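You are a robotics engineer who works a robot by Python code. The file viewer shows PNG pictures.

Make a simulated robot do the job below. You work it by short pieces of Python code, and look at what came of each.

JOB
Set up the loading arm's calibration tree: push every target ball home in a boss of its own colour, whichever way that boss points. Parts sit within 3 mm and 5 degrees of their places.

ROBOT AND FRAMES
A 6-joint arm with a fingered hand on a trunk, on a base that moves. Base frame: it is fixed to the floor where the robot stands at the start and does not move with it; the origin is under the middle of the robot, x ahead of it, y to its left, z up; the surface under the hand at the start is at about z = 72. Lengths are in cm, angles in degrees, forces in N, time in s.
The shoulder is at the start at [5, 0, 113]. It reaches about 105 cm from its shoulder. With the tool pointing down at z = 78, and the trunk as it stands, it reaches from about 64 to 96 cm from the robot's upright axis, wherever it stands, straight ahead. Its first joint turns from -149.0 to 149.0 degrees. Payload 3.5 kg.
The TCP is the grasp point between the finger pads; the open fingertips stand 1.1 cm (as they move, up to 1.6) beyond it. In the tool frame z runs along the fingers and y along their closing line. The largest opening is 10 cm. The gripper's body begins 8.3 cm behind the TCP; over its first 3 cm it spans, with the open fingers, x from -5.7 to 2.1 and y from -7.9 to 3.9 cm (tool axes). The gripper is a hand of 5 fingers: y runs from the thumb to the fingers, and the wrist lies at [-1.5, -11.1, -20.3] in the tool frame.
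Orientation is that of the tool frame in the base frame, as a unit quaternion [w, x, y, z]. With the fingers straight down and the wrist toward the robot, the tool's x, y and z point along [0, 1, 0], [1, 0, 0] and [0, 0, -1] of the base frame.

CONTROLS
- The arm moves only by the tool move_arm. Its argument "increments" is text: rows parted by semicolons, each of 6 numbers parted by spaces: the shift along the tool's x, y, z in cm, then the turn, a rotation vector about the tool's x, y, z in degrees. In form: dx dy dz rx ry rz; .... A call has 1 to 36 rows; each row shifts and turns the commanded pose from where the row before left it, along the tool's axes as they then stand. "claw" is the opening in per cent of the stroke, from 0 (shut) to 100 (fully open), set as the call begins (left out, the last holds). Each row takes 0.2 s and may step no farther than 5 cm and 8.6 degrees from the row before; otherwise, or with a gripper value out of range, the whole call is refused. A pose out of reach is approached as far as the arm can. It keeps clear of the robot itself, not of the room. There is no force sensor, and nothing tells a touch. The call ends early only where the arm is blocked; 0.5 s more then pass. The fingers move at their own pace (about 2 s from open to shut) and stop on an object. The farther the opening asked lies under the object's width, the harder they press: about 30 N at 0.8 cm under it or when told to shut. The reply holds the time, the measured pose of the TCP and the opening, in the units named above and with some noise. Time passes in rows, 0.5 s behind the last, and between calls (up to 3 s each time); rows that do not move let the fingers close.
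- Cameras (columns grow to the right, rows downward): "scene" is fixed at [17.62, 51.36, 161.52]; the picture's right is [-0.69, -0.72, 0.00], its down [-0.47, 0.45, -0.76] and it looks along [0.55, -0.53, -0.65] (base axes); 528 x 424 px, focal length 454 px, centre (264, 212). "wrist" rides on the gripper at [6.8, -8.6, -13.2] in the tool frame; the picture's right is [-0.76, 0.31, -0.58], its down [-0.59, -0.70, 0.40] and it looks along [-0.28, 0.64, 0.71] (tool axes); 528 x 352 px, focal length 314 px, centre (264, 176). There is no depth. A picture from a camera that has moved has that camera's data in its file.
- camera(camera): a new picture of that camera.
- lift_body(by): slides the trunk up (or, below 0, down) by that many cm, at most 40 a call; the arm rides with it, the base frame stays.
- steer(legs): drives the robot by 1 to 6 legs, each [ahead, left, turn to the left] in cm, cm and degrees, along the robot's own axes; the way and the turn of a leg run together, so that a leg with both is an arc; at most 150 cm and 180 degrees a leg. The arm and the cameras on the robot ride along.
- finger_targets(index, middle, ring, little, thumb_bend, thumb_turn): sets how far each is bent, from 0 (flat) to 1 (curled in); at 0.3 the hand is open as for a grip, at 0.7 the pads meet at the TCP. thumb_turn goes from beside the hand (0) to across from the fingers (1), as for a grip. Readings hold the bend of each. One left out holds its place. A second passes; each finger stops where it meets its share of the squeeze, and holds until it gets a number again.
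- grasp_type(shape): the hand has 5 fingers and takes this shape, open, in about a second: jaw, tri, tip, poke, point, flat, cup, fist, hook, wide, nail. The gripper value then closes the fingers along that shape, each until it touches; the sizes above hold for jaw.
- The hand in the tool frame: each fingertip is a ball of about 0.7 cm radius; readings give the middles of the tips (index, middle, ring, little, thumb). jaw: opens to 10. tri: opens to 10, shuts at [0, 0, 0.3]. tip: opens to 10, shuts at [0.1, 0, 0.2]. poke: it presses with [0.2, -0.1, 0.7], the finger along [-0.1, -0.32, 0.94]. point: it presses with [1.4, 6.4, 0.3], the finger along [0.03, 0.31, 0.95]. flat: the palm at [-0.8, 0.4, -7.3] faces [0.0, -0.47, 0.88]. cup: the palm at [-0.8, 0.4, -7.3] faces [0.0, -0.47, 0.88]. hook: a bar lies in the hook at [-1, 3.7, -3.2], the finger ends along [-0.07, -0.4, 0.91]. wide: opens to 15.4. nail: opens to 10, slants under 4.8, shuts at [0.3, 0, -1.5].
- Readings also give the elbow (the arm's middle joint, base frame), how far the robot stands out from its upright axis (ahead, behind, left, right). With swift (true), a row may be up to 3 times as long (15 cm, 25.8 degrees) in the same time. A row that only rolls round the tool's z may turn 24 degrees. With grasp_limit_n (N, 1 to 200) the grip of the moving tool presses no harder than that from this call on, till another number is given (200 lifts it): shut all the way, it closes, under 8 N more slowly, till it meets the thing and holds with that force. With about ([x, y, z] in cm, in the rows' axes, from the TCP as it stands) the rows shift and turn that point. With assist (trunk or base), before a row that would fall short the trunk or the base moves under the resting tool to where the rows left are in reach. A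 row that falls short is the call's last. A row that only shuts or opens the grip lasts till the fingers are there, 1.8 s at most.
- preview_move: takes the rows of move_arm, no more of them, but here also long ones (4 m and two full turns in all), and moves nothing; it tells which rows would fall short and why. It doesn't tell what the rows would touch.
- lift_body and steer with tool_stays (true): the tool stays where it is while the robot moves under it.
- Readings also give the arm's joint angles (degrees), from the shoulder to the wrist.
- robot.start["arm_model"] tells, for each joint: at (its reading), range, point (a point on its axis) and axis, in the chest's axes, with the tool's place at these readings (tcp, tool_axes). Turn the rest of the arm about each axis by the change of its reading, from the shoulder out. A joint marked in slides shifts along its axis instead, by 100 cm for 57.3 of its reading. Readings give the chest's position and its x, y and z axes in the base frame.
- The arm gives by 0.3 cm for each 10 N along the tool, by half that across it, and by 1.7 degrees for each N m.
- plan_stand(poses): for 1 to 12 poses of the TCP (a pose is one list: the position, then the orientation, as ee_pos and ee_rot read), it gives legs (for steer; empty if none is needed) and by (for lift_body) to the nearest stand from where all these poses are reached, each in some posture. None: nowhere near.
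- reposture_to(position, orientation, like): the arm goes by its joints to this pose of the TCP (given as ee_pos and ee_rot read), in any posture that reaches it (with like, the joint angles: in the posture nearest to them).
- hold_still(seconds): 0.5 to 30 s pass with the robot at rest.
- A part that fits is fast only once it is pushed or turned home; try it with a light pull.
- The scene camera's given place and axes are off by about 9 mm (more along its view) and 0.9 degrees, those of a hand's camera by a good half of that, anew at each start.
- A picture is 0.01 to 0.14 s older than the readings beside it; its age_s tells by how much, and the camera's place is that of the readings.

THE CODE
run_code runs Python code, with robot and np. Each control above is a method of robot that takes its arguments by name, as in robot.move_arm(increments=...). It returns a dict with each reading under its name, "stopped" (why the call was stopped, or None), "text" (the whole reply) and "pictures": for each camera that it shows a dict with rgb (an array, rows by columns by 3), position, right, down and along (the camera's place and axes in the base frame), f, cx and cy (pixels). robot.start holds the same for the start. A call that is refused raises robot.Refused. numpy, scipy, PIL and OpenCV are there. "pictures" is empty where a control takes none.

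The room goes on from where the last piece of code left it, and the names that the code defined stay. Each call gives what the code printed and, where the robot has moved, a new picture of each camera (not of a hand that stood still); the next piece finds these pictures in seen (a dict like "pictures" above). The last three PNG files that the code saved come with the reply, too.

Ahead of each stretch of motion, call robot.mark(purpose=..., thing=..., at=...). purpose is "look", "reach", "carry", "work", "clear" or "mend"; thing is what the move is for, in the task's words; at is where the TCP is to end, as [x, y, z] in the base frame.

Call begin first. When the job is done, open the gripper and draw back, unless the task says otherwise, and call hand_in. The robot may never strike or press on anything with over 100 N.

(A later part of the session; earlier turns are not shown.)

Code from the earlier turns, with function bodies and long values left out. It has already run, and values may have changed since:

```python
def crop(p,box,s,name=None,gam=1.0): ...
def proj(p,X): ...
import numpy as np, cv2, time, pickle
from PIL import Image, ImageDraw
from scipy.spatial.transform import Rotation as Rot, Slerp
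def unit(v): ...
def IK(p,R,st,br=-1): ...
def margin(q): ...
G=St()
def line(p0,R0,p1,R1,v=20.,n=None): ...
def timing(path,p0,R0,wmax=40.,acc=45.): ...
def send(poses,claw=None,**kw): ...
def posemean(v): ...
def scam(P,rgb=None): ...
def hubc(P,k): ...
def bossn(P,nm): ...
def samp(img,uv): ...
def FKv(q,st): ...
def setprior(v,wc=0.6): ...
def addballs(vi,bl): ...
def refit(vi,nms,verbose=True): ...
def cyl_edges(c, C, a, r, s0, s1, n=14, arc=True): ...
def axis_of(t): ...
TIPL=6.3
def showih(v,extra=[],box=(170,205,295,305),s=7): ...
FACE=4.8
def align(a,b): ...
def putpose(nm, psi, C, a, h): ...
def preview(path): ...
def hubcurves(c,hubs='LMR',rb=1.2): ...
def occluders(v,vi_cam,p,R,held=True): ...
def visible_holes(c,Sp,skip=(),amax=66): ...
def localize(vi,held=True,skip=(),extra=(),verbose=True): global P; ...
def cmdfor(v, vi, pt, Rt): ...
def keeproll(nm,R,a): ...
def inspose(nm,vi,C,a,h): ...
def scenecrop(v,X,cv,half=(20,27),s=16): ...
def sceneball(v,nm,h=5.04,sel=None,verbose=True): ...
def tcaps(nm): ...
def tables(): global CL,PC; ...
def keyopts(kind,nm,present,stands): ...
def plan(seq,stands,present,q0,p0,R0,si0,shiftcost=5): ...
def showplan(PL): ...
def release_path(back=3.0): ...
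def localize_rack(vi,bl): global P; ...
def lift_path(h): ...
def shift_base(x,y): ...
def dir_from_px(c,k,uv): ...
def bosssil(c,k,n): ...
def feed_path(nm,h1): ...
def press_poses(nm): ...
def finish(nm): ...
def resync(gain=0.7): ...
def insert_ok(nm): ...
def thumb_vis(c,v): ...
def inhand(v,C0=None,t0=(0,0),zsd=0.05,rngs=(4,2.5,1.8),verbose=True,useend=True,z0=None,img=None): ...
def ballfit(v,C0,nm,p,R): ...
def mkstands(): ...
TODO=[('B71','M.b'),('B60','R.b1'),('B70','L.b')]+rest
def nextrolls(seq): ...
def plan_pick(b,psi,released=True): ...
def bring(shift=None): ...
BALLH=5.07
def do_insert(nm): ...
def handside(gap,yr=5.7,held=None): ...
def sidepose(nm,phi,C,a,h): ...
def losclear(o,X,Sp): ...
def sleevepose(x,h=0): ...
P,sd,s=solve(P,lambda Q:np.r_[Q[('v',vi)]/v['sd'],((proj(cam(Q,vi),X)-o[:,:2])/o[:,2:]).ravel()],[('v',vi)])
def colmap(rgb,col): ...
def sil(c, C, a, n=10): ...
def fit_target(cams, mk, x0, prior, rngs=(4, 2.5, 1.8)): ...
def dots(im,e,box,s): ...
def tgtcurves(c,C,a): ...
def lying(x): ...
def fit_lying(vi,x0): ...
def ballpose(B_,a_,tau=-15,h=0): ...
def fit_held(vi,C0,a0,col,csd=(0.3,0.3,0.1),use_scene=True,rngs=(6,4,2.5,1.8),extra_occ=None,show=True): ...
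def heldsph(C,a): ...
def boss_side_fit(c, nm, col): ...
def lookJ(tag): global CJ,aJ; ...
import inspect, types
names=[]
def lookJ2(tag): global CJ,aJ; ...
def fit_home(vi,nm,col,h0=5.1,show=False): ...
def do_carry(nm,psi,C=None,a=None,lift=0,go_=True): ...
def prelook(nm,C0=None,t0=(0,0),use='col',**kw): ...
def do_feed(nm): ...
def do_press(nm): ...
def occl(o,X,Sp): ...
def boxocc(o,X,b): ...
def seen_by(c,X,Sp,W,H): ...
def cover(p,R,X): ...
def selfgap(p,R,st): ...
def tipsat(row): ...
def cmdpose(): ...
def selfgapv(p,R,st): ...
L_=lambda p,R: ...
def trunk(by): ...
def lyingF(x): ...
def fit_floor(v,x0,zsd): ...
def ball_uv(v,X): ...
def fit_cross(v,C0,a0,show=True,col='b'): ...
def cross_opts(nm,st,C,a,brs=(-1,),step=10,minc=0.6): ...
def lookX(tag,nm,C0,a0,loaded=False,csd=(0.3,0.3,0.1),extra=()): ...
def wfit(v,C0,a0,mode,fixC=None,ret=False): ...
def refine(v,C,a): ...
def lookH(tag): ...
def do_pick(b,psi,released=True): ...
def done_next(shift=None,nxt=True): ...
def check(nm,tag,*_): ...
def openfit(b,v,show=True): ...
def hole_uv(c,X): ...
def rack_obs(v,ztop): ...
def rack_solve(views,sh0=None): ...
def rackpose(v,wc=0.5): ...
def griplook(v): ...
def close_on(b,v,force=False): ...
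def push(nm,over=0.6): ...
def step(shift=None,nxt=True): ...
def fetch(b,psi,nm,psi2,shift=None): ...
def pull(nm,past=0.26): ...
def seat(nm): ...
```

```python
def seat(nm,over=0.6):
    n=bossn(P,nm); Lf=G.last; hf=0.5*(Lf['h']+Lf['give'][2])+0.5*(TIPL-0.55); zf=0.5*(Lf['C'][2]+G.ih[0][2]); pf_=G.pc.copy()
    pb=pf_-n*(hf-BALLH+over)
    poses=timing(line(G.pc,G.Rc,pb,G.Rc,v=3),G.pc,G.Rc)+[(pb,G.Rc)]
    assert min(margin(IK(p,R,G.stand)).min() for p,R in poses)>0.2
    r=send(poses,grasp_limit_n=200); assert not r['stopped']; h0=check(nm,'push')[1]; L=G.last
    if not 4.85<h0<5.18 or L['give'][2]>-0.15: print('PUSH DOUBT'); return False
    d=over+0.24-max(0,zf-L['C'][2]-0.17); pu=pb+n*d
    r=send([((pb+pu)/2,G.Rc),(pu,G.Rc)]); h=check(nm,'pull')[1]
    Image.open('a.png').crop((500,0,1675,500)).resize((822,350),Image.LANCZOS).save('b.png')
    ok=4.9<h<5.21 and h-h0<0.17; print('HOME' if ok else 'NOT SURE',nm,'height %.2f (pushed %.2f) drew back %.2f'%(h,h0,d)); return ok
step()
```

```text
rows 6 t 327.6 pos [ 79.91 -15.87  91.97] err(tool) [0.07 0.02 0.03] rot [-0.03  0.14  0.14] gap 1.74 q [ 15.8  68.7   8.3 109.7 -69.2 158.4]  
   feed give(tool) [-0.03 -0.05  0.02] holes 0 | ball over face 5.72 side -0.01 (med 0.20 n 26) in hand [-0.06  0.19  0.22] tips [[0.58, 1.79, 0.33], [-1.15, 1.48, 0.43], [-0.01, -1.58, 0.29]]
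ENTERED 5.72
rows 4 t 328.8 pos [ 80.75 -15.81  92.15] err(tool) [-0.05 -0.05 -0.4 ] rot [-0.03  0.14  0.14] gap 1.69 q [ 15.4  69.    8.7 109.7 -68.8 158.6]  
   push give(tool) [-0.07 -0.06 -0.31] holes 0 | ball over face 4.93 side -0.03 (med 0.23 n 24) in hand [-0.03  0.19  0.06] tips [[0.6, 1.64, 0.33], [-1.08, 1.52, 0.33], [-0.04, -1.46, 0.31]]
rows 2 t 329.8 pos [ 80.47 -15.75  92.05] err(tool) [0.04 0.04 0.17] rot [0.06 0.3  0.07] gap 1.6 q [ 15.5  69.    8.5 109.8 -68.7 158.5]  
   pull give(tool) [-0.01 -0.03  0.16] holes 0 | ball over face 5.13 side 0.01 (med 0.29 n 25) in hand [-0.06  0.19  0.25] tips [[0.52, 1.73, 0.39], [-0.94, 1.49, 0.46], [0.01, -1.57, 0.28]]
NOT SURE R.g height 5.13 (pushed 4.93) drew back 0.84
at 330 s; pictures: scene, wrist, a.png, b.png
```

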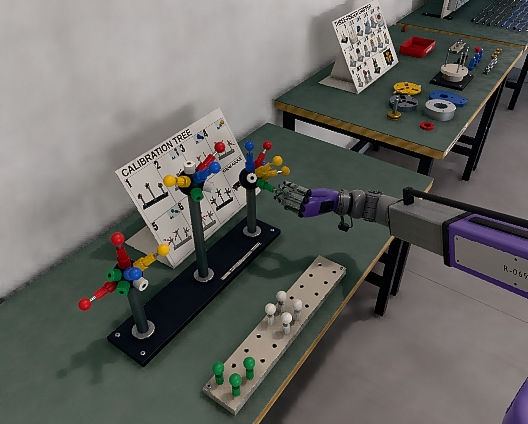

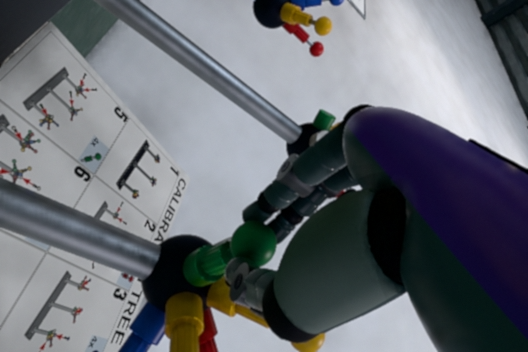

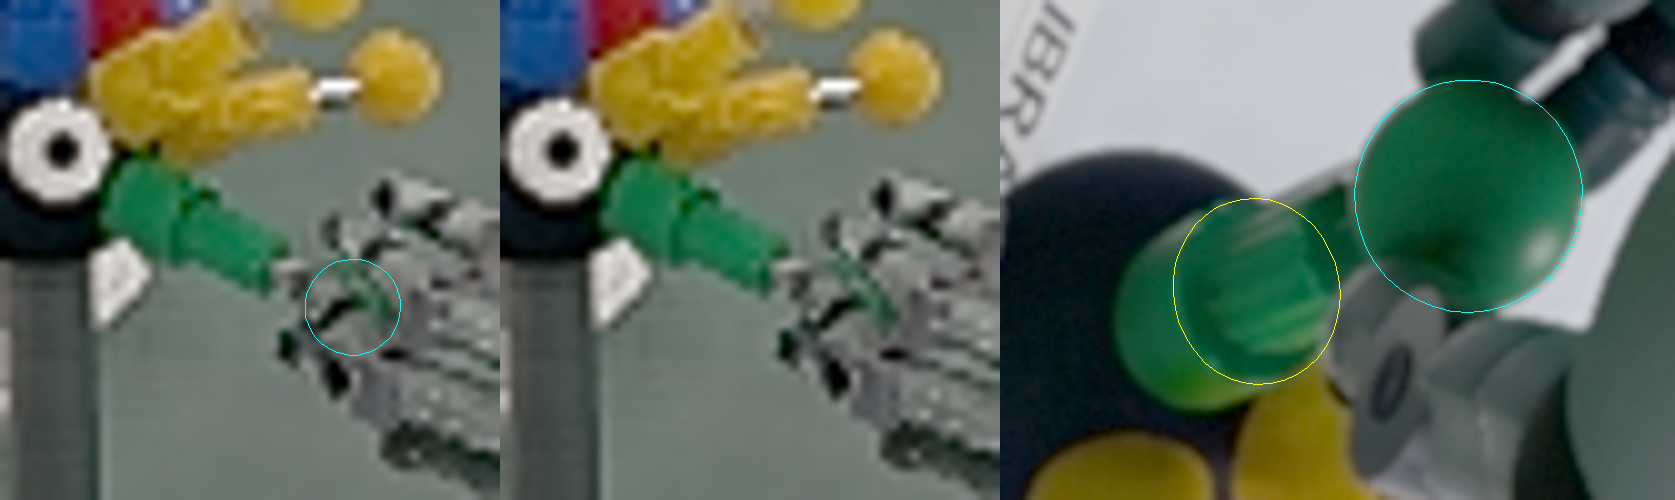

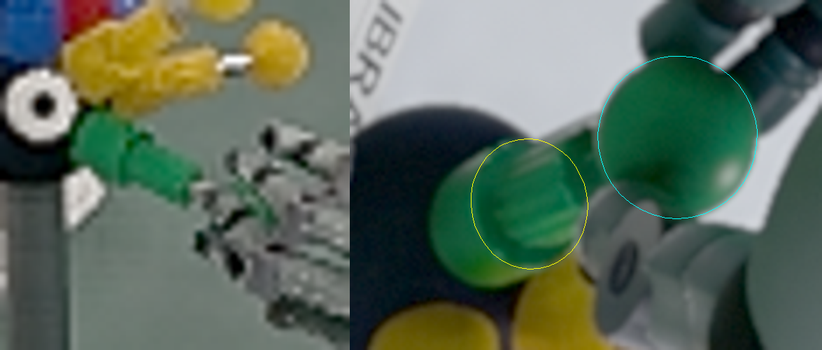

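```python
def sceneshift(va,vb,nm,s0=1.6,s1=3.0):
    # axial shift of the sleeve's shoulder between two scene pictures
    n=bossn(P,nm); F=hubc(P,nm[0])+n*FACE; c=scam(P); e=unit(np.cross(n,c['position']-F)); out=[]
    S=np.arange(0.6,3.3,0.05); T=np.array([-0.55,-0.3,0.3,0.55])
    def prof(v,d):
        uv=proj(c,(F+n*(S[:,None,None]+d)+e*T[None,:,None]).reshape(-1,3)); img=v['scene']['rgb'].astype(float) if nm[2]=='w' else colmap(v['scene']['rgb'],nm[2]); x=samp(img,uv); return (x-x.mean())/x.std()
    ds=np.arange(-0.6,0.61,0.02); sc=[np.mean((prof(va,0)-prof(vb,d))**2) for d in ds]; return ds[np.argmin(sc)],min(sc)
vf_,vp_,vl_=G.views[-3:]; print(vf_['tag'],vp_['tag'],vl_['tag']); print('push->pull',sceneshift(vp_,vl_,'R.g'),'push->feed',sceneshift(vp_,vf_,'R.g'))
for nm_,ia,ib in(('R.y1',96,97),('R.y1',96,95),('L.y',110,111)): print(nm_,sceneshift(G.views[ia],G.views[ib],nm_))
F_=hubc(P,'R')+bossn(P,'R.g')*FACE; u=proj(scam(P),F_+bossn(P,'R.g')*1.5).astype(int)
Image.fromarray(np.concatenate([np.array(crop(scam(P,w_['scene']['rgb']),(u[0]-15,u[1]-13,u[0]+15,u[1]+13),18,gam=0.6)) for w_ in(vf_,vp_,vl_)],1)).save('a.png')
```

```text
feed R.g push R.g pull R.g
push->pull (np.float64(0.08000000000000063), np.float64(0.02223569185961297)) push->feed (np.float64(0.6000000000000011), np.float64(0.06929180757859918))
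R.y1 (np.float64(0.22000000000000075), np.float64(0.03427979126509972))
R.y1 (np.float64(0.520000000000001), np.float64(0.044422714589714155))
L.y (np.float64(0.020000000000000573), np.float64(0.02512287598239235))
at 330 s; pictures: a.png
```

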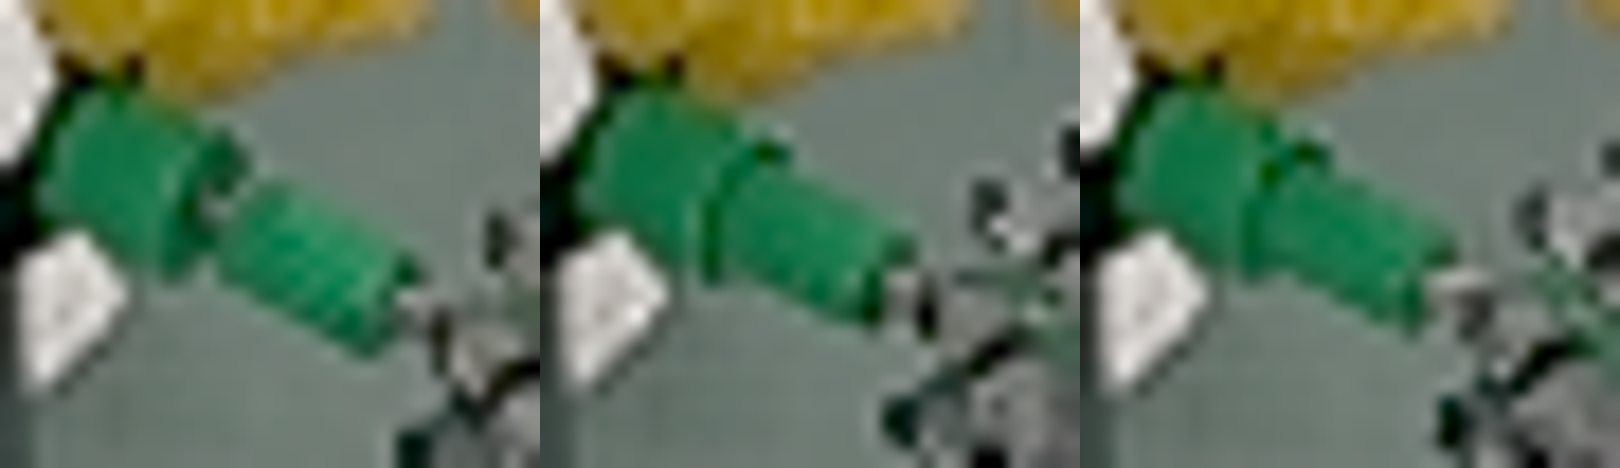

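```python
finish('R.g'); TODO.pop(0); pc_,Rc_=cmdpose(); print(pc_-G.pc); G.pc=0.3*G.pc+0.7*pc_
vl_=G.views[-1]
for nm_ in sorted(G.present):
    if nm_[0]!='B': sceneball(vl_,nm_,5.07)
```

```text
[-0.01 -0.04 -0.01]
scene L.b px [ 0.12 -0.11] height 5.21 side px 0.11 px/cm 0.9 med 0.10 n 38
scene L.r1 px [ 0.6  -0.03] height 5.04 side px -0.59 px/cm 4.0 med 0.22 n 38
scene L.r2 px [ 0.28 -0.16] height 5.01 side px 0.03 px/cm 5.5 med 0.16 n 37
scene L.y px [-0.08  0.12] height 5.04 side px -0.06 px/cm 4.5 med 0.21 n 39
scene M.b px [0.07 0.19] height 5.06 side px -0.20 px/cm 3.0 med 0.15 n 37
scene M.r px [-0.18  0.21] height 5.01 side px 0.01 px/cm 4.5 med 0.10 n 35
scene M.y px [0.08 0.04] height 5.04 side px 0.03 px/cm 2.5 med 0.19 n 37
scene R.b1 px [0.22 0.19] height 5.02 side px -0.21 px/cm 3.5 med 0.22 n 37
scene R.b2 px [1.53 2.72] height 4.61 side px -3.02 px/cm 1.7 med 0.49 n 28
scene R.g px [-0.65  1.02] height 5.03 side px -1.20 px/cm 3.6 med 0.55 n 29
scene R.r px [ 0.06 -0.05] height 5.09 side px -0.03 px/cm 3.7 med 0.20 n 39
scene R.y1 px [-0.02 -0.11] height 5.08 side px 0.11 px/cm 3.5 med 0.10 n 39
scene R.y2 px [ 0.12 -0.21] height 5.12 side px 0.18 px/cm 3.5 med 0.21 n 39
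at 330 s; pictures: scene, wrist
```

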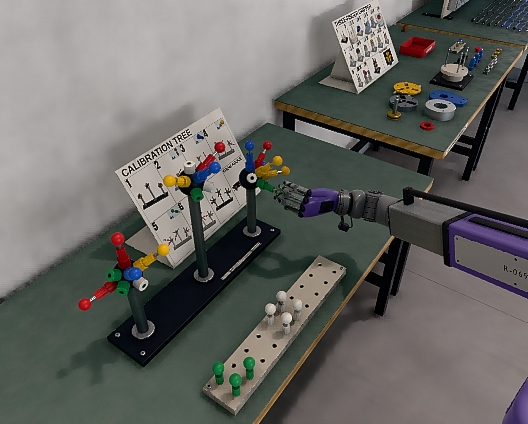

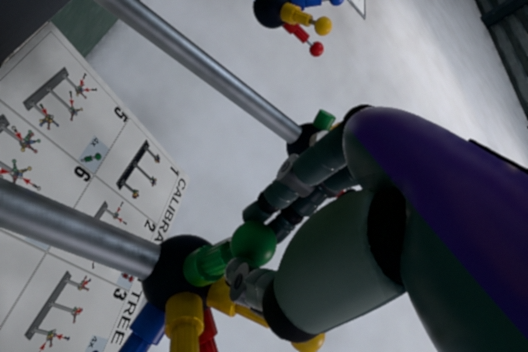

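```python
def pathrot(qa,qb):
    st=np.array([0,0,0,0.]); T=np.linspace(0,1,7); Q=qa[:,None,None]+(qb[None,:,None]-qa[:,None,None])*T[None,None,:,None]
    R=FKv(Q,st)[1]; c=((R[:,:,1:]*R[:,:,:-1]).sum((-1,-2))-1)/2; return np.degrees(np.arccos(np.clip(c,-1,1))).sum(-1)
src=inspect.getsource(plan).replace("an=np.degrees(np.arccos(np.clip((Ra.reshape(-1,9)@Rb.reshape(-1,9).T-1)/2,-1,1)))","an=pathrot(qa,qb)"); plan_src=src; exec(src)
for kind,x in(('pick','B10'),('put','M.g'),('pick','B01'),('put','L.g2')):
    pres=set(G.present)-({'B10'} if x!='B10' else set())
    print(x,[(int(o[1]),o[2][3:].round(0).astype(int).tolist(),round(float(o[6]),1)) for o in keyopts(kind,x,pres,np.array([G.stand]))])
STS=np.array([G.stand]+[[x,y,112.95,0] for x in(-4,1,6) for y in(-6,2,8,14)])
c_,PL=plan(TODO,STS,G.present,IK(G.pc,G.Rc,G.stand),G.pc,G.Rc,0); print(c_)
for x in PL: print(x[0],x[1],x[2][:2].round(0),int(x[3]),x[4].round(0),'%.1f %.1f'%(x[8],x[9]))
```

```text
B10 [(-50, [25, -55, -44], 0.4), (-45, [22, -53, -38], 0.6), (-40, [18, -51, -31], 0.8), (-35, [14, -49, -23], 1.1), (-30, [9, -48, -16], 1.3), (-25, [4, -47, -7], 1.5), (-20, [-1, -47, 1], 1.6), (-15, [-6, -47, 9], 1.8), (-10, [-10, -48, 18], 1.9), (-5, [-15, -50, 25], 2.1), (0, [-19, -51, 33], 2.2), (5, [-23, -54, 40], 2.4), (10, [-26, -56, 47], 2.5), (15, [-29, -59, 53], 2.3), (20, [-31, -62, 59], 2.1), (25, [-33, -65, 64], 2.0), (30, [-34, -68, 69], 1.8), (35, [-35, -71, 74], 1.6), (40, [-36, -75, 79], 1.3), (45, [-37, -78, 83], 1.1), (50, [-37, -81, 87], 0.8), (55, [-37, -85, 91], 0.6)]
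M.g [(-180, [-75, -78, -118], 3.7), (-170, [-73, -72, -112], 3.7), (-160, [-70, -66, -106], 3.7), (-150, [-69, -60, -99], 3.7), (-140, [-68, -53, -92], 3.6), (-130, [-68, -45, -84], 3.0), (-120, [-70, -38, -74], 2.7), (-110, [-75, -31, -62], 2.8), (-100, [-86, -24, -44], 3.2), (-90, [-104, -20, -19], 3.7), (-80, [-128, -19, 12], 3.7), (120, [-102, -101, -159], 3.7), (130, [-96, -98, -152], 3.7), (140, [-91, -96, -145], 3.7), (150, [-87, -92, -138], 3.7), (160, [-83, -88, -131], 3.7), (170, [-79, -83, -125], 3.7)]
B01 [(-110, [37, -90, -97], 1.4), (-105, [37, -87, -93], 1.6), (-100, [37, -84, -89], 1.8), (-95, [37, -81, -85], 1.9), (-90, [37, -78, -81], 2.0), (-85, [36, -75, -77], 2.2), (-80, [35, -71, -73], 2.3), (-75, [34, -68, -68], 2.1), (-70, [33, -65, -63], 1.9), (-65, [31, -62, -58], 1.8), (-60, [29, -60, -53], 1.6), (-55, [26, -57, -47], 1.4), (-50, [23, -55, -40], 1.2), (-45, [20, -52, -34], 0.9), (-40, [16, -51, -27], 0.6), (35, [-36, -73, 75], 0.7), (40, [-36, -76, 79], 0.9), (45, [-37, -79, 84], 1.2), (50, [-37, -83, 88], 1.4), (55, [-37, -86, 92], 1.4), (60, [-37, -89, 96], 1.2), (65, [-36, -92, 100], 0.9), (70, [-36, -95, 104], 0.6)]
L.g2 [(-100, [-64, -70, -45], 3.5), (-90, [-69, -66, -34], 3.7), (-80, [-76, -63, -22], 3.7), (-70, [-83, -61, -9], 3.7), (-60, [-91, -61, 4], 3.7), (-50, [-98, -62, 17], 3.7), (-40, [-105, -65, 29], 3.7), (-30, [-111, -69, 41], 3.7), (-20, [-116, -73, 51], 3.7), (-10, [-120, -79, 61], 3.7)]
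56.78293795788373
pick B10 [  1. -14.] 30 [-41.  84.   3. -34. -68.  69.] 1.8 16.5
put M.g [  1. -14.] -100 [-32.  80.   2. -86. -24. -44.] 3.2 18.8
pick B01 [  1. -14.] -50 [-28.  85.   5.  23. -55. -40.] 1.2 15.0
put L.g2 [  1. -14.] -80 [-53.  80.  16. -76. -63. -22.] 3.7 17.8
pick B00 [  1. -14.] -35 [-33.  84.   2.  10. -48. -17.] 13.6 17.5
put L.g1 [1. 2.] -70 [-36.  95.  18. -39. -79. -18.] 3.7 16.1
pick B41 [1. 2.] -50 [  8.  85.   4.  36. -73. -76.] 1.1 14.5
put L.w [1. 2.] 150 [ -33.   74.    1.  -68.  -40. -130.] 3.6 17.2
pick B40 [1. 2.] -50 [ 10.  84.   1.  36. -73. -77.] 1.0 15.4
put M.w1 [1. 2.] -40 [  4. 109.  18.  29. -86. -50.] 3.7 15.6
pick B51 [1. 2.] -55 [ 13.  85.   5.  37. -79. -83.] 1.4 15.2
put R.w [1. 2.] -90 [   9.   96.    7.   18.  -54. -115.] 3.4 12.2
pick B50 [1. 2.] -85 [  13.   85.    6.   35.  -97. -108.] 9.0 13.6
put M.w2 [1. 2.] -50 [  18.   66.   12.  142.  -98. -143.] 3.7 4.9
at 330 s; pictures: none, as the robot has not moved
```

```python
src=inspect.getsource(check).replace("setprior(v,0.3)","setprior(v,0.1)"); check_src=src; exec(src)
fetch('B10',30,'M.g',-100)
```

```text
transit len 42 (direct 41) rot 226 (direct 134) clear [1.8 2.6 3.1 5.4 8.4 5.9 3.  3.5 3.3 3.1 3.7 4.1 2.7 2. ] min 1.7 margin [105.8  29.4   5.8  54.5  18.8  14.5] bend max -64
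pick B10 q [-41.2  76.    3.7 -36.7 -61.3  74.6] clear at rack 1.91
rows 1 t 331.2 pos [ 80.26 -15.71  92.02] err(tool) [ 0.07  0.14 -0.03] rot [-0.03  0.14  0.14] gap 3.83 q [ 15.5  68.9   8.4 109.8 -68.9 158.5]  
rows 34 t 339.1 pos [56.9  17.85 79.56] err(tool) [-0.07  0.01 -0.08] rot [ 0.13 -0.19 -0.02] gap 3.84 q [-41.2  76.4   3.6 -36.5 -61.7  74.2]  
ball in open hand [0.08 0.19 0.27] med 0.10 n 29 bias -0.71 by readings [0.01 0.21 0.22]
rows 2 t 340.2 pos [57.   18.03 79.47] err(tool) [ 0.01  0.04 -0.02] rot [ 0.13 -0.19 -0.02] gap 2.02 q [-41.2  76.4   3.7 -36.5 -61.8  74.2]  
tips [[0.7, 1.71, 0.4], [-1.17, 1.62, 0.45], [-0.01, -1.69, 0.23]]
in hand C [-0.09  0.07  0.2 ] tilt deg [0.14 0.52] tip [-0.07  0.13  6.5 ] bias -0.26 med 0.25 n 26/36
ball by rack [-0.15  0.17  0.2 ] holes 1
grip ok
transit len 25 (direct 24) rot 153 (direct 152) clear [ 1.7  2.9  4.3  6.3  7.3  7.2  8.3 10.3  9.7  9.1  8.5  7.3  5.3  3.5] min 1.7 margin [102.8  40.4   3.7  77.4  46.2  99.4] bend max -25
q at standoff [-30.7  79.8   2.8 -85.  -23.6 -45.3] home [-27.1  81.6   4.4 -80.  -20.3 -51.3]
rows 26 t 345.7 pos [ 73.79  11.23 100.34] err(tool) [ 0.02  0.03 -0.01] rot [-0.22 -0.03  0.16] gap 1.72 q [-30.8  80.2   2.7 -83.6 -23.6 -46.5]  
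   M.w2 res [-0.   -0.02] rms 4.4 con 173 ang 45 
   M.g res [-0.08 -0.41] rms 10.7 con 72 ang 24 DROP
   true-cmd (tool) [-0.02 -0.02  0.01] [-0.06  0.03  0.06] holes 1
in hand C [-0.09  0.1   0.21] tilt deg [ 1.36 -0.12] tip [0.06 0.08 6.51] bias 0.02 med 0.10 n 24/39
in hand C [-0.08  0.06  0.22] tilt deg [ 1.11 -0.12] tip [0.04 0.04 6.51] bias -0.83 med 0.22 n 19/39
   tips [[0.62, 1.7, 0.3], [-1.17, 1.62, 0.45], [0.05, -1.56, 0.15]] tip-hole (tool) [ 0.17 -0.15 -2.81] axis off 1.1
at 346 s; pictures: scene, wrist, c.png, a.png
```

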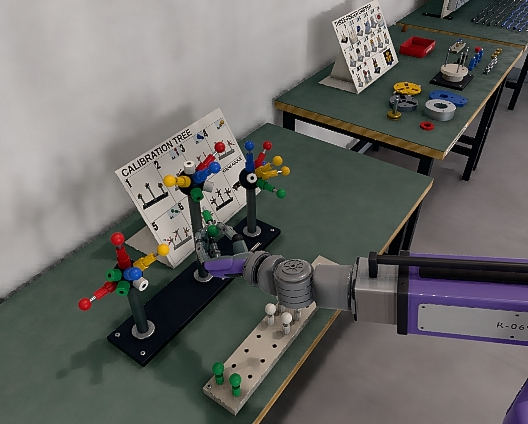

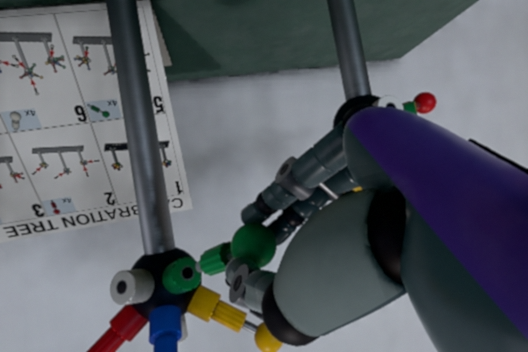

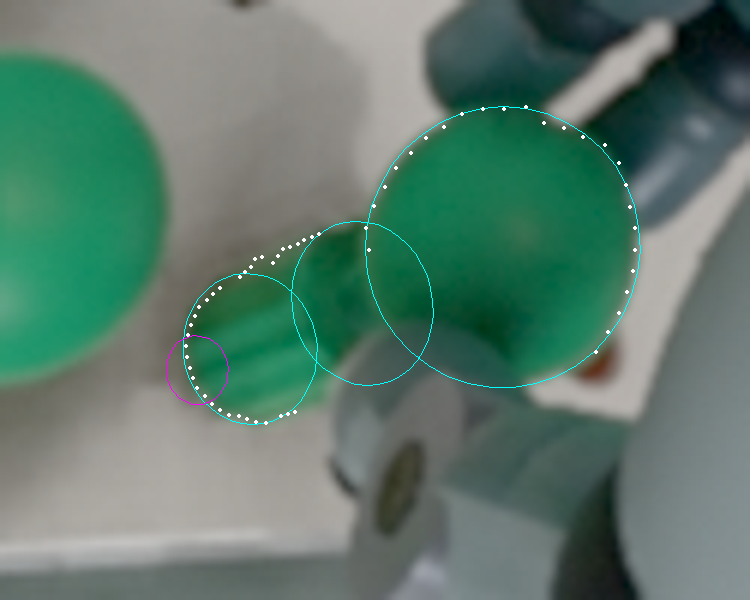

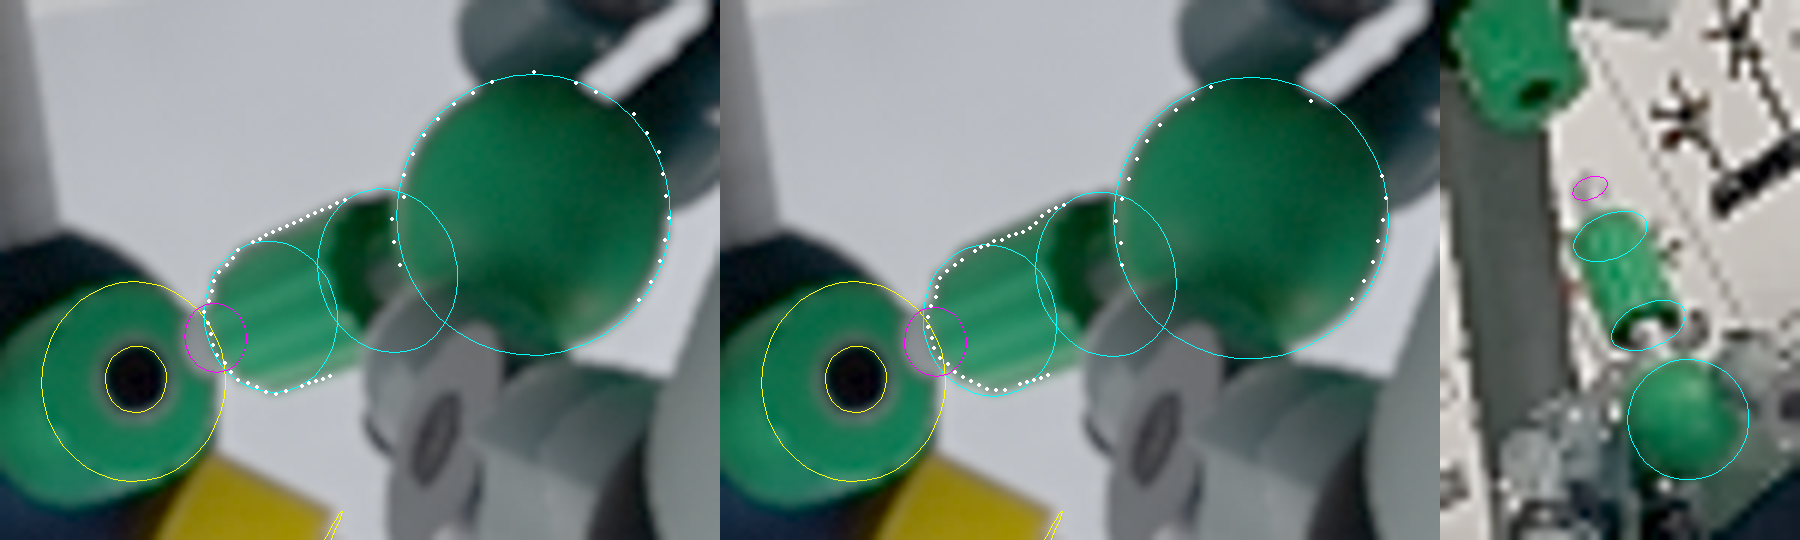

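```python
G.ih=G.fits['rgb']; step()
```

```text
rows 6 t 347.4 pos [ 76.98  10.26 101.18] err(tool) [-0.02  0.07  0.06] rot [0.15 0.2  0.05] gap 1.72 q [-28.   80.9   3.8 -84.3 -20.3 -47.4]  
   feed give(tool) [-0.01  0.08  0.06] holes 1 | ball over face 5.70 side -0.00 (med 0.29 n 25) in hand [-0.08  0.02  0.2 ] tips [[0.48, 1.62, 0.41], [-1.01, 1.52, 0.43], [0.01, -1.74, 0.16]]
ENTERED 5.70
rows 4 t 348.7 pos [ 77.55  10.13 101.35] err(tool) [-0.1   0.11 -0.62] rot [0.02 0.07 0.11] gap 1.56 q [-27.3  81.2   4.2 -83.2 -19.5 -48.7]  
   push give(tool) [-0.09  0.11 -0.49] holes 1 | ball over face 5.08 side -0.06 (med 0.25 n 23) in hand [-0.06 -0.06  0.08] tips [[0.79, 1.4, 0.44], [-1.06, 1.41, 0.41], [-0.02, -1.76, 0.27]]
rows 2 t 349.4 pos [ 77.44   9.89 101.36] err(tool) [ 0.09 -0.09  0.2 ] rot [0.15 0.2  0.05] gap 1.55 q [-27.5  81.2   4.  -83.5 -19.8 -48.4]  
   pull give(tool) [ 0.09 -0.    0.27] holes 1 | ball over face 5.05 side -0.01 (med 0.28 n 24) in hand [-0.18  0.09  0.19] tips [[0.61, 1.48, 0.38], [-1.2, 1.48, 0.43], [0.02, -1.68, 0.32]]
HOME M.g height 5.05 (pushed 5.08) drew back 0.84
cmd drift [-0.03  0.03 -0.03] 0.06
none L.g1
none L.g1
B01 L.g2 [-55, -100]
transit len 27 (direct 26) rot 114 (direct 114) clear [1.9 3.1 4.4 5.1 5.6 6.4 7.3 8.3 8.8 7.1 5.4 4.  2.9 2. ] min 1.7 margin [111.1  41.5   4.5  76.7  62.  120.3] bend max -22
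pick B01 q [-27.7  77.1   6.4  28.7 -50.1 -51.2] clear at rack 1.51
rows 1 t 350.9 pos [ 77.31  10.13 101.26] err(tool) [-0.01  0.06  0.01] rot [0.02 0.07 0.11] gap 3.81 q [-27.6  81.1   4.  -83.6 -19.9 -48.2]  
rows 20 t 355.4 pos [60.44 22.94 79.47] err(tool) [ 0.03 -0.03  0.01] rot [-0.2   0.16 -0.32] gap 3.81 q [-27.6  77.3   6.3  29.1 -50.2 -51.5]  
ball in open hand [-0.03  0.28  0.21] med 0.08 n 30 bias -0.18 by readings [-0.07  0.22  0.22]
rows 2 t 356.8 pos [60.55 22.99 79.6 ] err(tool) [-0.05 -0.02 -0.08] rot [-0.11  0.02 -0.32] gap 2.11 q [-27.6  77.4   6.3  29.  -50.3 -51.4]  
tips [[0.59, 1.77, 0.43], [-1.06, 1.59, 0.4], [0.0, -1.57, 0.14]]
in hand C [-0.03  0.25  0.31] tilt deg [-0.04 -0.05] tip [-0.03  0.24  6.61] bias 0.31 med 0.23 n 26/38
ball by rack [-0.02  0.12  0.3 ] holes 0
grip ok
transit len 23 (direct 22) rot 94 (direct 94) clear [1.8 2.8 3.9 5.  6.7 8.4 9.  8.9 8.8 7.6 6.2 4.8 4.1 3.3] min 1.8 margin [ 93.5  42.    2.2 100.1  44.5 122.6] bend max -53
q at standoff [-52.3  82.3  17.6 -63.8 -69.3 -44.8] home [-48.8  82.3  17.4 -63.7 -66.2 -46.4]
rows 18 t 360.9 pos [72.8  37.3  92.99] err(tool) [ 0.04  0.06 -0.04] rot [-0.29  0.06 -0.03] gap 1.89 q [-52.2  82.6  17.5 -63.5 -69.2 -45.1]  
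   L.w res [-0.05  0.1 ] rms 4.3 con 279 ang 42 
   L.g2 res [ 0.06 -0.1 ] rms 6.6 con 92 ang 24 
   true-cmd (tool) [0.02 0.02 0.03] [-0.11  0.04  0.02] holes 2
in hand C [-0.01  0.17  0.26] tilt deg [ 0.45 -1.28] tip [0.04 0.02 6.56] bias 0.10 med 0.20 n 26/38
in hand C [-0.02  0.16  0.27] tilt deg [ 0.13 -0.74] tip [-0.    0.08  6.57] bias -0.02 med 0.21 n 27/38
   tips [[0.74, 1.7, 0.32], [-1.08, 1.53, 0.39], [-0.06, -1.58, 0.17]] tip-hole (tool) [ 0.17 -0.07 -2.74] axis off 0.7
at 361 s; pictures: scene, wrist, b.png, c.png, a.png
```

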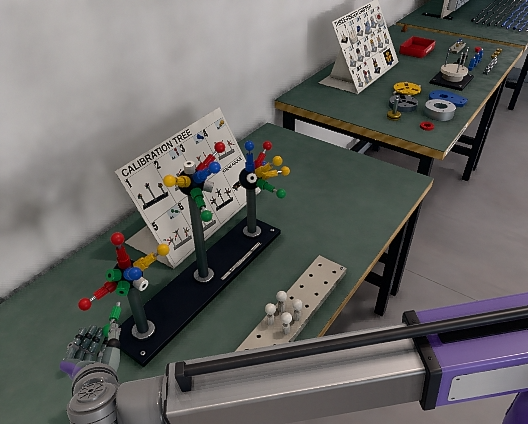

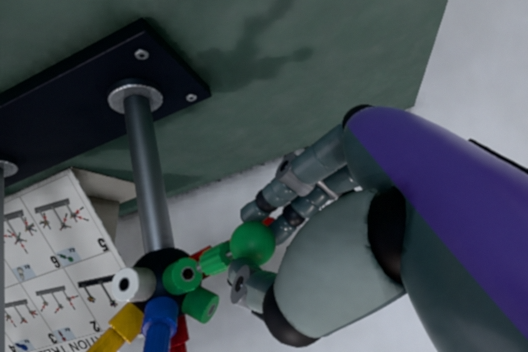

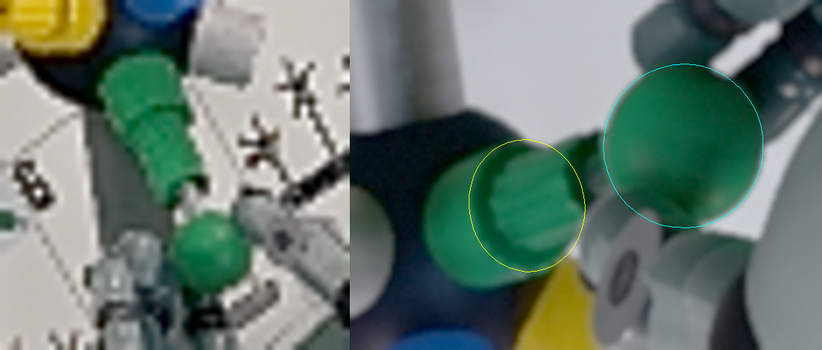

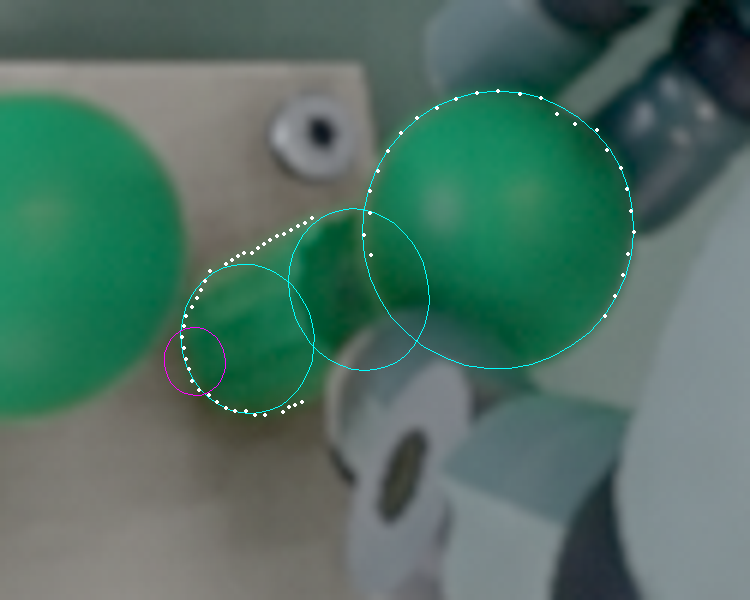

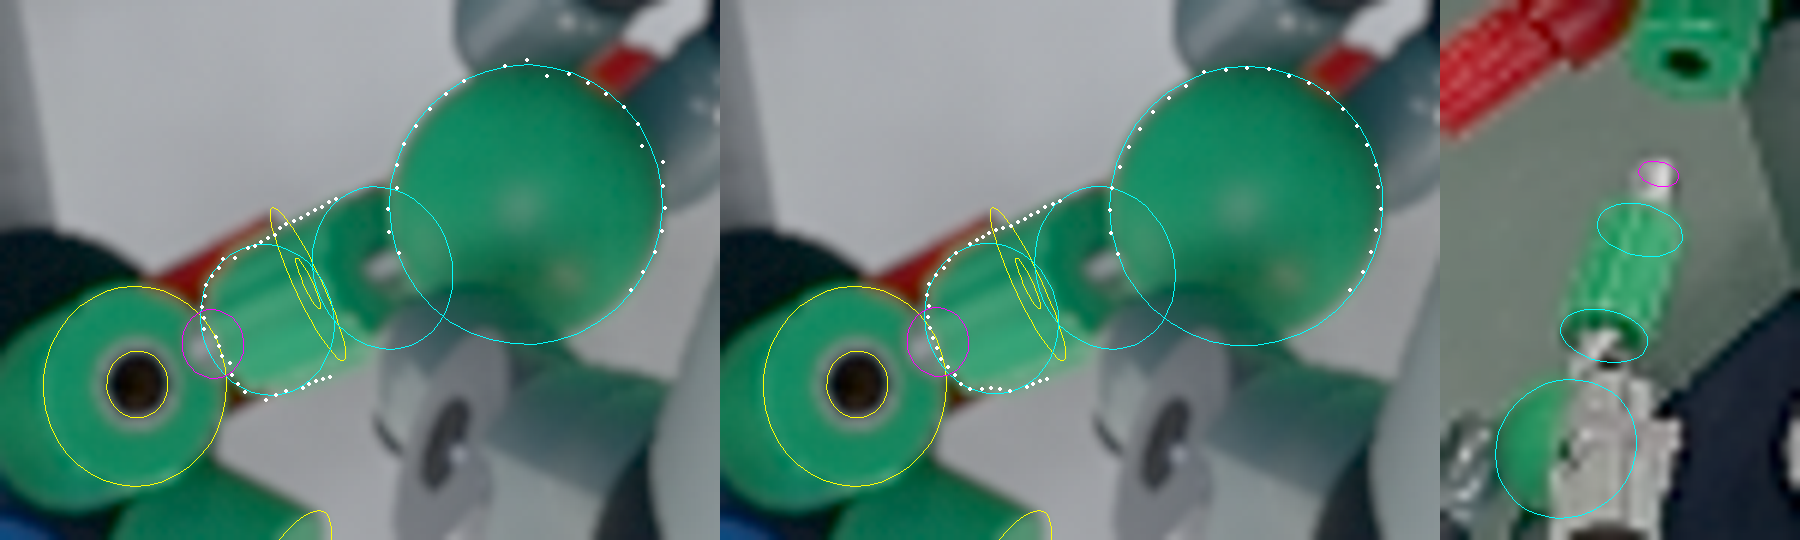

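```python
step(nxt=False)
STS=np.array([G.stand]+[[x,y,112.95,-0.3] for x in(-5,-2,1,3.5) for y in(-6,-2,2,6,10,14)])
if G.held is None:
    c_,PL=plan(TODO,STS,G.present,IK(G.pc,G.Rc,G.stand),G.pc,G.Rc,0); print(c_)
    for x in PL: print(x[0],x[1],x[2][:2].round(0),int(x[3]),x[4].round(0),'%.1f %.1f'%(x[8],x[9]),'selfgap %.1f'%selfgap(x[5],x[6],x[2]))
```

```text
rows 6 t 362.7 pos [75.38 35.11 93.23] err(tool) [-0.17  0.05  0.05] rot [ 0.03 -0.2   0.01] gap 1.83 q [-49.8  82.7  17.3 -63.3 -66.7 -46.7]  
   feed give(tool) [-0.11 -0.04  0.02] holes 1 | ball over face 5.68 side -0.07 (med 0.24 n 25) in hand [0.03 0.16 0.31] tips [[0.74, 1.7, 0.32], [-1.08, 1.53, 0.39], [-0.02, -1.57, 0.15]]
ENTERED 5.68
rows 4 t 363.9 pos [75.83 34.55 93.05] err(tool) [ 0.    0.14 -0.49] rot [-0.02 -0.26 -0.07] gap 1.55 q [-49.2  82.7  17.3 -63.1 -66.  -47. ]  
   push give(tool) [-0.16  0.03 -0.46] holes 1 | ball over face 5.10 side -0.07 (med 0.24 n 26) in hand [0.09 0.09 0.12] tips [[0.62, 1.7, 0.38], [-1.08, 1.53, 0.39], [-0.02, -1.57, 0.15]]
rows 2 t 364.9 pos [75.68 34.7  93.11] err(tool) [-0.03  0.09  0.13] rot [ 0.11 -0.11 -0.1 ] gap 1.51 q [-49.5  82.7  17.3 -63.3 -66.4 -46.7]  
   pull give(tool) [-0.05 -0.04  0.1 ] holes 1 | ball over face 5.08 side -0.00 (med 0.27 n 25) in hand [0.03 0.2  0.42] tips [[0.62, 1.7, 0.38], [-1.05, 1.47, 0.4], [-0.02, -1.57, 0.15]]
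HOME L.g2 height 5.08 (pushed 5.10) drew back 0.84
cmd drift [ 0.   -0.03  0.01] 0.09
37.560904368321474
pick B00 [  1. -14.] -30 [-34.  84.   2.   5. -48.  -9.] 13.4 18.1 selfgap 5.8
put L.g1 [ 4. -2.] -60 [-41.  94.  18. -46. -80.  -5.] 3.7 15.8 selfgap 4.2
pick B41 [ 4. -2.] -50 [  4.  84.   2.  35. -70. -72.] 1.1 14.5 selfgap 0.7
put L.w [ 4. -2.] 160 [ -37.   75.    1.  -62.  -39. -125.] 3.6 17.1 selfgap 5.7
pick B40 [ 4. -2.] -60 [  5.  84.   1.  37. -77. -82.] 0.6 15.2 selfgap -0.4
put M.w1 [ 4. -2.] -50 [  1. 110.  17.  32. -90. -56.] 3.7 15.4 selfgap -2.0
pick B51 [ 4. -2.] -60 [  9.  85.   4.  37. -79. -85.] 1.6 14.2 selfgap -0.7
put R.w [ 4. -2.] -90 [   5.   96.    5.   15.  -53. -110.] 3.4 12.2 selfgap 4.0
pick B50 [ 4. -2.] -85 [  10.   85.    4.   36.  -95. -105.] 9.0 13.5 selfgap -1.6
put M.w2 [ 4. -2.] -50 [  14.   64.   10.  142.  -97. -146.] 3.7 4.9 selfgap 3.2
at 365 s; pictures: scene, wrist, a.png, b.png
```

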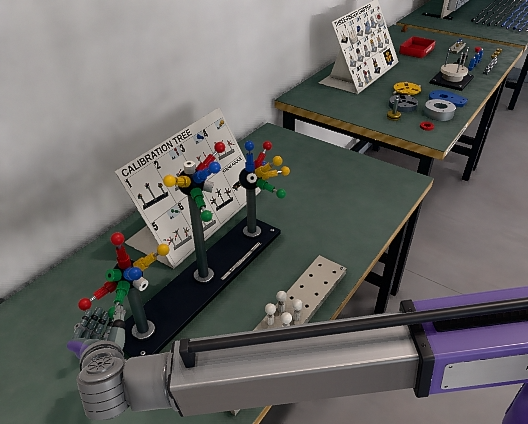

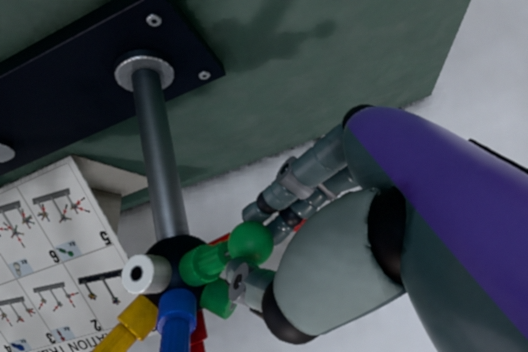

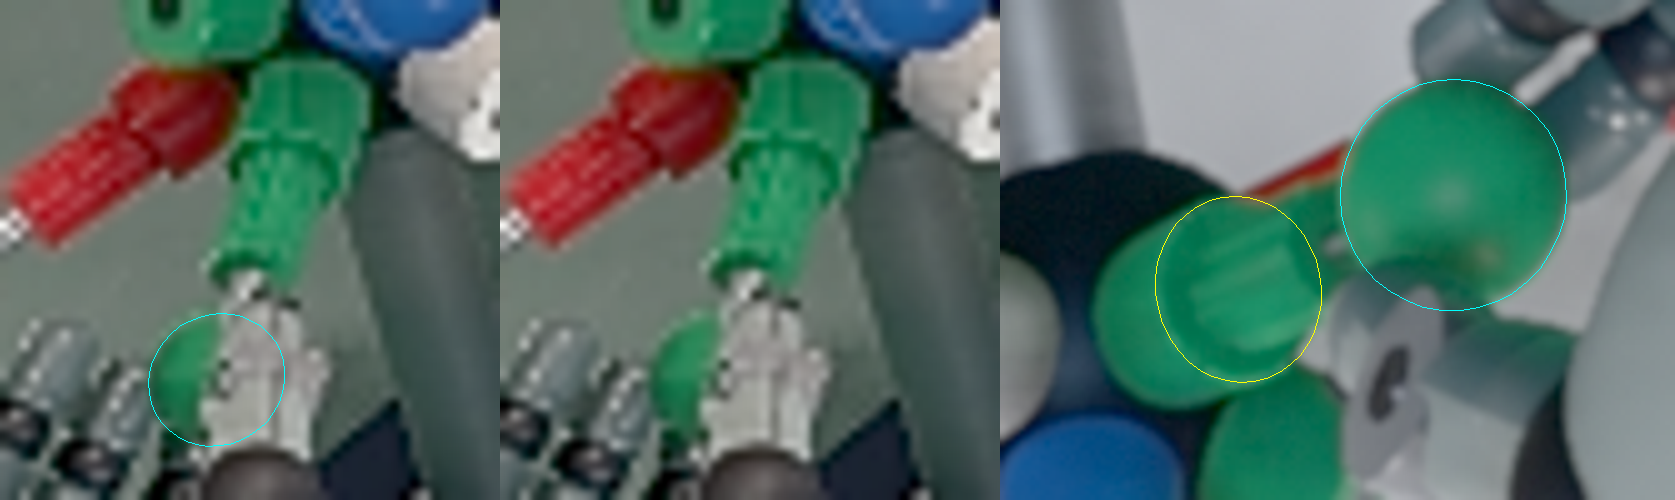

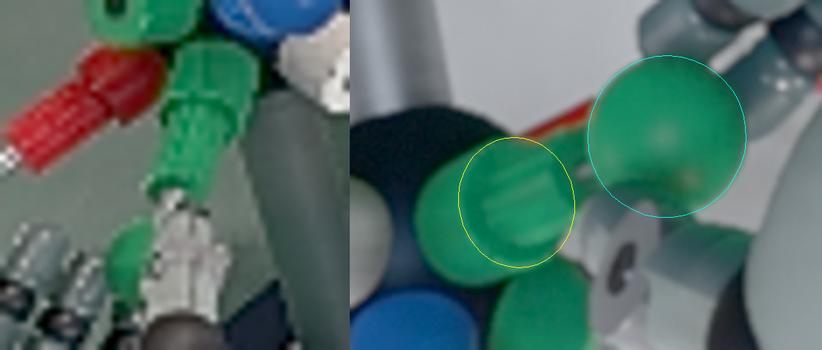

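```python
src=inspect.getsource(keyopts).replace("+max(0,6-cv)*0.2","+max(0,6-cv)*0.2+max(0,-selfgap(c+n*ds[-1]-R@GB,R,stands[si]))*0.5+max(0,1.5-min(min(x_[si][2],19-x_[si][2]) for x_ in qs))*0.6"); keyopts_src=src; exec(src)
best=[]
for st in STS[1:]:
    c_,PL=plan(TODO,np.array([G.stand,st]),G.present,IK(G.pc,G.Rc,G.stand),G.pc,G.Rc,0)
    if PL: best.append((c_,st,PL))
best.sort(key=lambda b:b[0])
for c_,st,PL in best[:8]: print('%.1f'%c_,st[:2],[int(x[3]) for x in PL])
c_,st,PL=best[0]
for x in PL:
    d=x[2][:3]-G.stand[:3]; r=robot.plan_stand(poses=[L_(x[5]-d,x[6])])
    print(x[0],x[1],x[2][:2].round(0),int(x[3]),x[4].round(0),'%.1f %.1f'%(x[8],x[9]),'selfgap %.1f'%selfgap(x[5],x[6],x[2]),r['text'].replace('\n',' '))
```

```text
none L.g1
none L.g1
none L.g1
none L.g1
none L.g1
none L.g1
none L.g1
none L.g1
none L.g1
none L.g1
39.1 [1. 2.] [-40, -70, -50, 150, -50, -30, -45, -60, -45, -50]
39.5 [1. 6.] [-55, -80, -50, 130, -50, -30, -45, -50, -40, -50]
40.0 [-2.  6.] [-35, -60, -50, 160, -50, -20, -45, -50, -40, -50]
40.1 [ 3.5 -2. ] [-30, -60, -50, 150, -60, -30, -50, -80, -60, -50]
40.3 [3.5 2. ] [-50, -80, -50, 130, -60, -30, -45, -60, -55, -50]
40.9 [ 1. 10.] [-55, -90, -45, 110, -50, -30, -45, -50, -35, -20]
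40.9 [3.5 6. ] [-55, -90, -50, 110, -55, -30, -45, -60, -50, -50]
41.0 [-2. 10.] [-55, -80, -45, 140, -45, -10, -45, -50, -15, 60]
pick B00 [  1. -14.] -40 [-32.  84.   2.  15. -50. -25.] 13.8 16.9 selfgap 4.9 legs: [] by: 0.0
put L.g1 [1. 2.] -70 [-37.  95.  18. -39. -79. -18.] 3.7 16.1 selfgap 3.2 legs: [[15.0, 7.5, 0.0]] by: 0.0
pick B41 [1. 2.] -50 [  8.  85.   4.  36. -73. -76.] 1.1 14.5 selfgap 0.3 legs: [] by: 0.0
put L.w [1. 2.] 150 [ -33.   74.    1.  -68.  -40. -130.] 3.6 17.2 selfgap 5.8 legs: [] by: 0.0
pick B40 [1. 2.] -50 [  9.  84.   1.  36. -73. -77.] 1.0 15.4 selfgap 0.2 legs: [] by: 0.0
put M.w1 [1. 2.] -30 [  3. 110.  17.  24. -82. -40.] 3.6 15.9 selfgap 0.6 legs: [[15.0, 0.0, 0.0]] by: 0.0
pick B51 [1. 2.] -45 [ 12.  85.   4.  36. -72. -75.] 0.9 16.1 selfgap 0.3 legs: [] by: 0.0
put R.w [1. 2.] -60 [   9.   92.    4.   28.  -33. -100.] 3.1 14.1 selfgap 5.4 legs: [] by: 0.0
pick B50 [1. 2.] -45 [ 14.  84.   2.  36. -73. -77.] 9.0 20.5 selfgap 0.2 legs: [] by: 0.0
put M.w2 [1. 2.] -50 [  17.   66.   12.  142.  -98. -143.] 3.7 4.9 selfgap 2.9 legs: [] by: -10.0
at 365 s; pictures: scene, wrist
```

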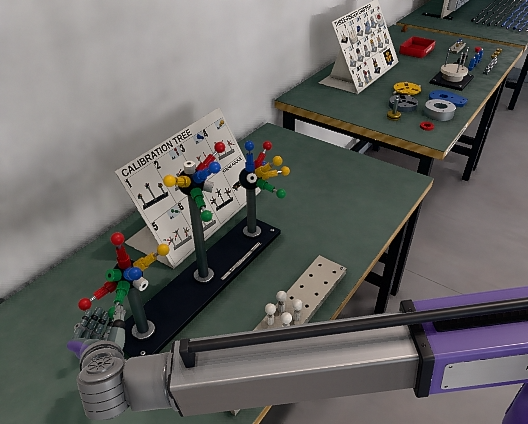

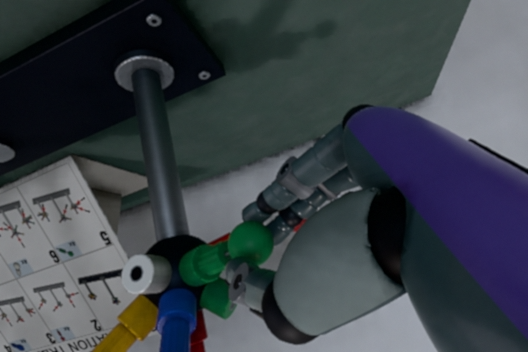

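```python
def test_q(qs):
    # preview of a joint-linear way from here through the joint sets qs (as from the present stand)
    q0=IK(G.pc,G.Rc,G.stand); poses=[]
    n_=36//len(qs)
    for q in qs:
        for t in np.linspace(0,1,n_+1)[1:]: poses.append(FKv(q0+(q-q0)*t,G.stand))
        q0=q
    rows=[];p,R=G.pc,G.Rc
    for a,b in poses:
        rows.append(' '.join('%.3f'%x for x in np.r_[R.T@(a-p),np.degrees(Rot.from_matrix(R.T@b).as_rotvec())])); p,R=a,b
    return robot.preview_move(increments='; '.join(rows))['text'].split('\n')[0][:200]
for x in PL:
    if x[0]=='put':
        nm_=x[1]; n_=bossn(P,nm_); qs=[IK(x[5]+n_*d,x[6],x[2]) for d in(0,-5.7)]
        print(nm_,np.round(qs,0).tolist(),test_q(qs))
```

```text
L.g1 [[-37.0, 95.0, 18.0, -39.0, -79.0, -18.0], [-34.0, 93.0, 17.0, -38.0, -75.0, -19.0]] every row is in reach
L.w [[-33.0, 74.0, 1.0, -68.0, -40.0, -130.0], [-31.0, 76.0, 4.0, -65.0, -39.0, -134.0]] every row is in reach
M.w1 [[3.0, 110.0, 17.0, 24.0, -82.0, -40.0], [3.0, 106.0, 16.0, 25.0, -78.0, -42.0]] every row is in reach
R.w [[9.0, 92.0, 4.0, 29.0, -33.0, -100.0], [11.0, 88.0, 7.0, 34.0, -31.0, -106.0]] every row is in reach
M.w2 [[17.0, 66.0, 12.0, 142.0, -98.0, -143.0], [13.0, 68.0, 13.0, 143.0, -94.0, -145.0]] every row is in reach
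at 365 s; pictures: scene, wrist
```

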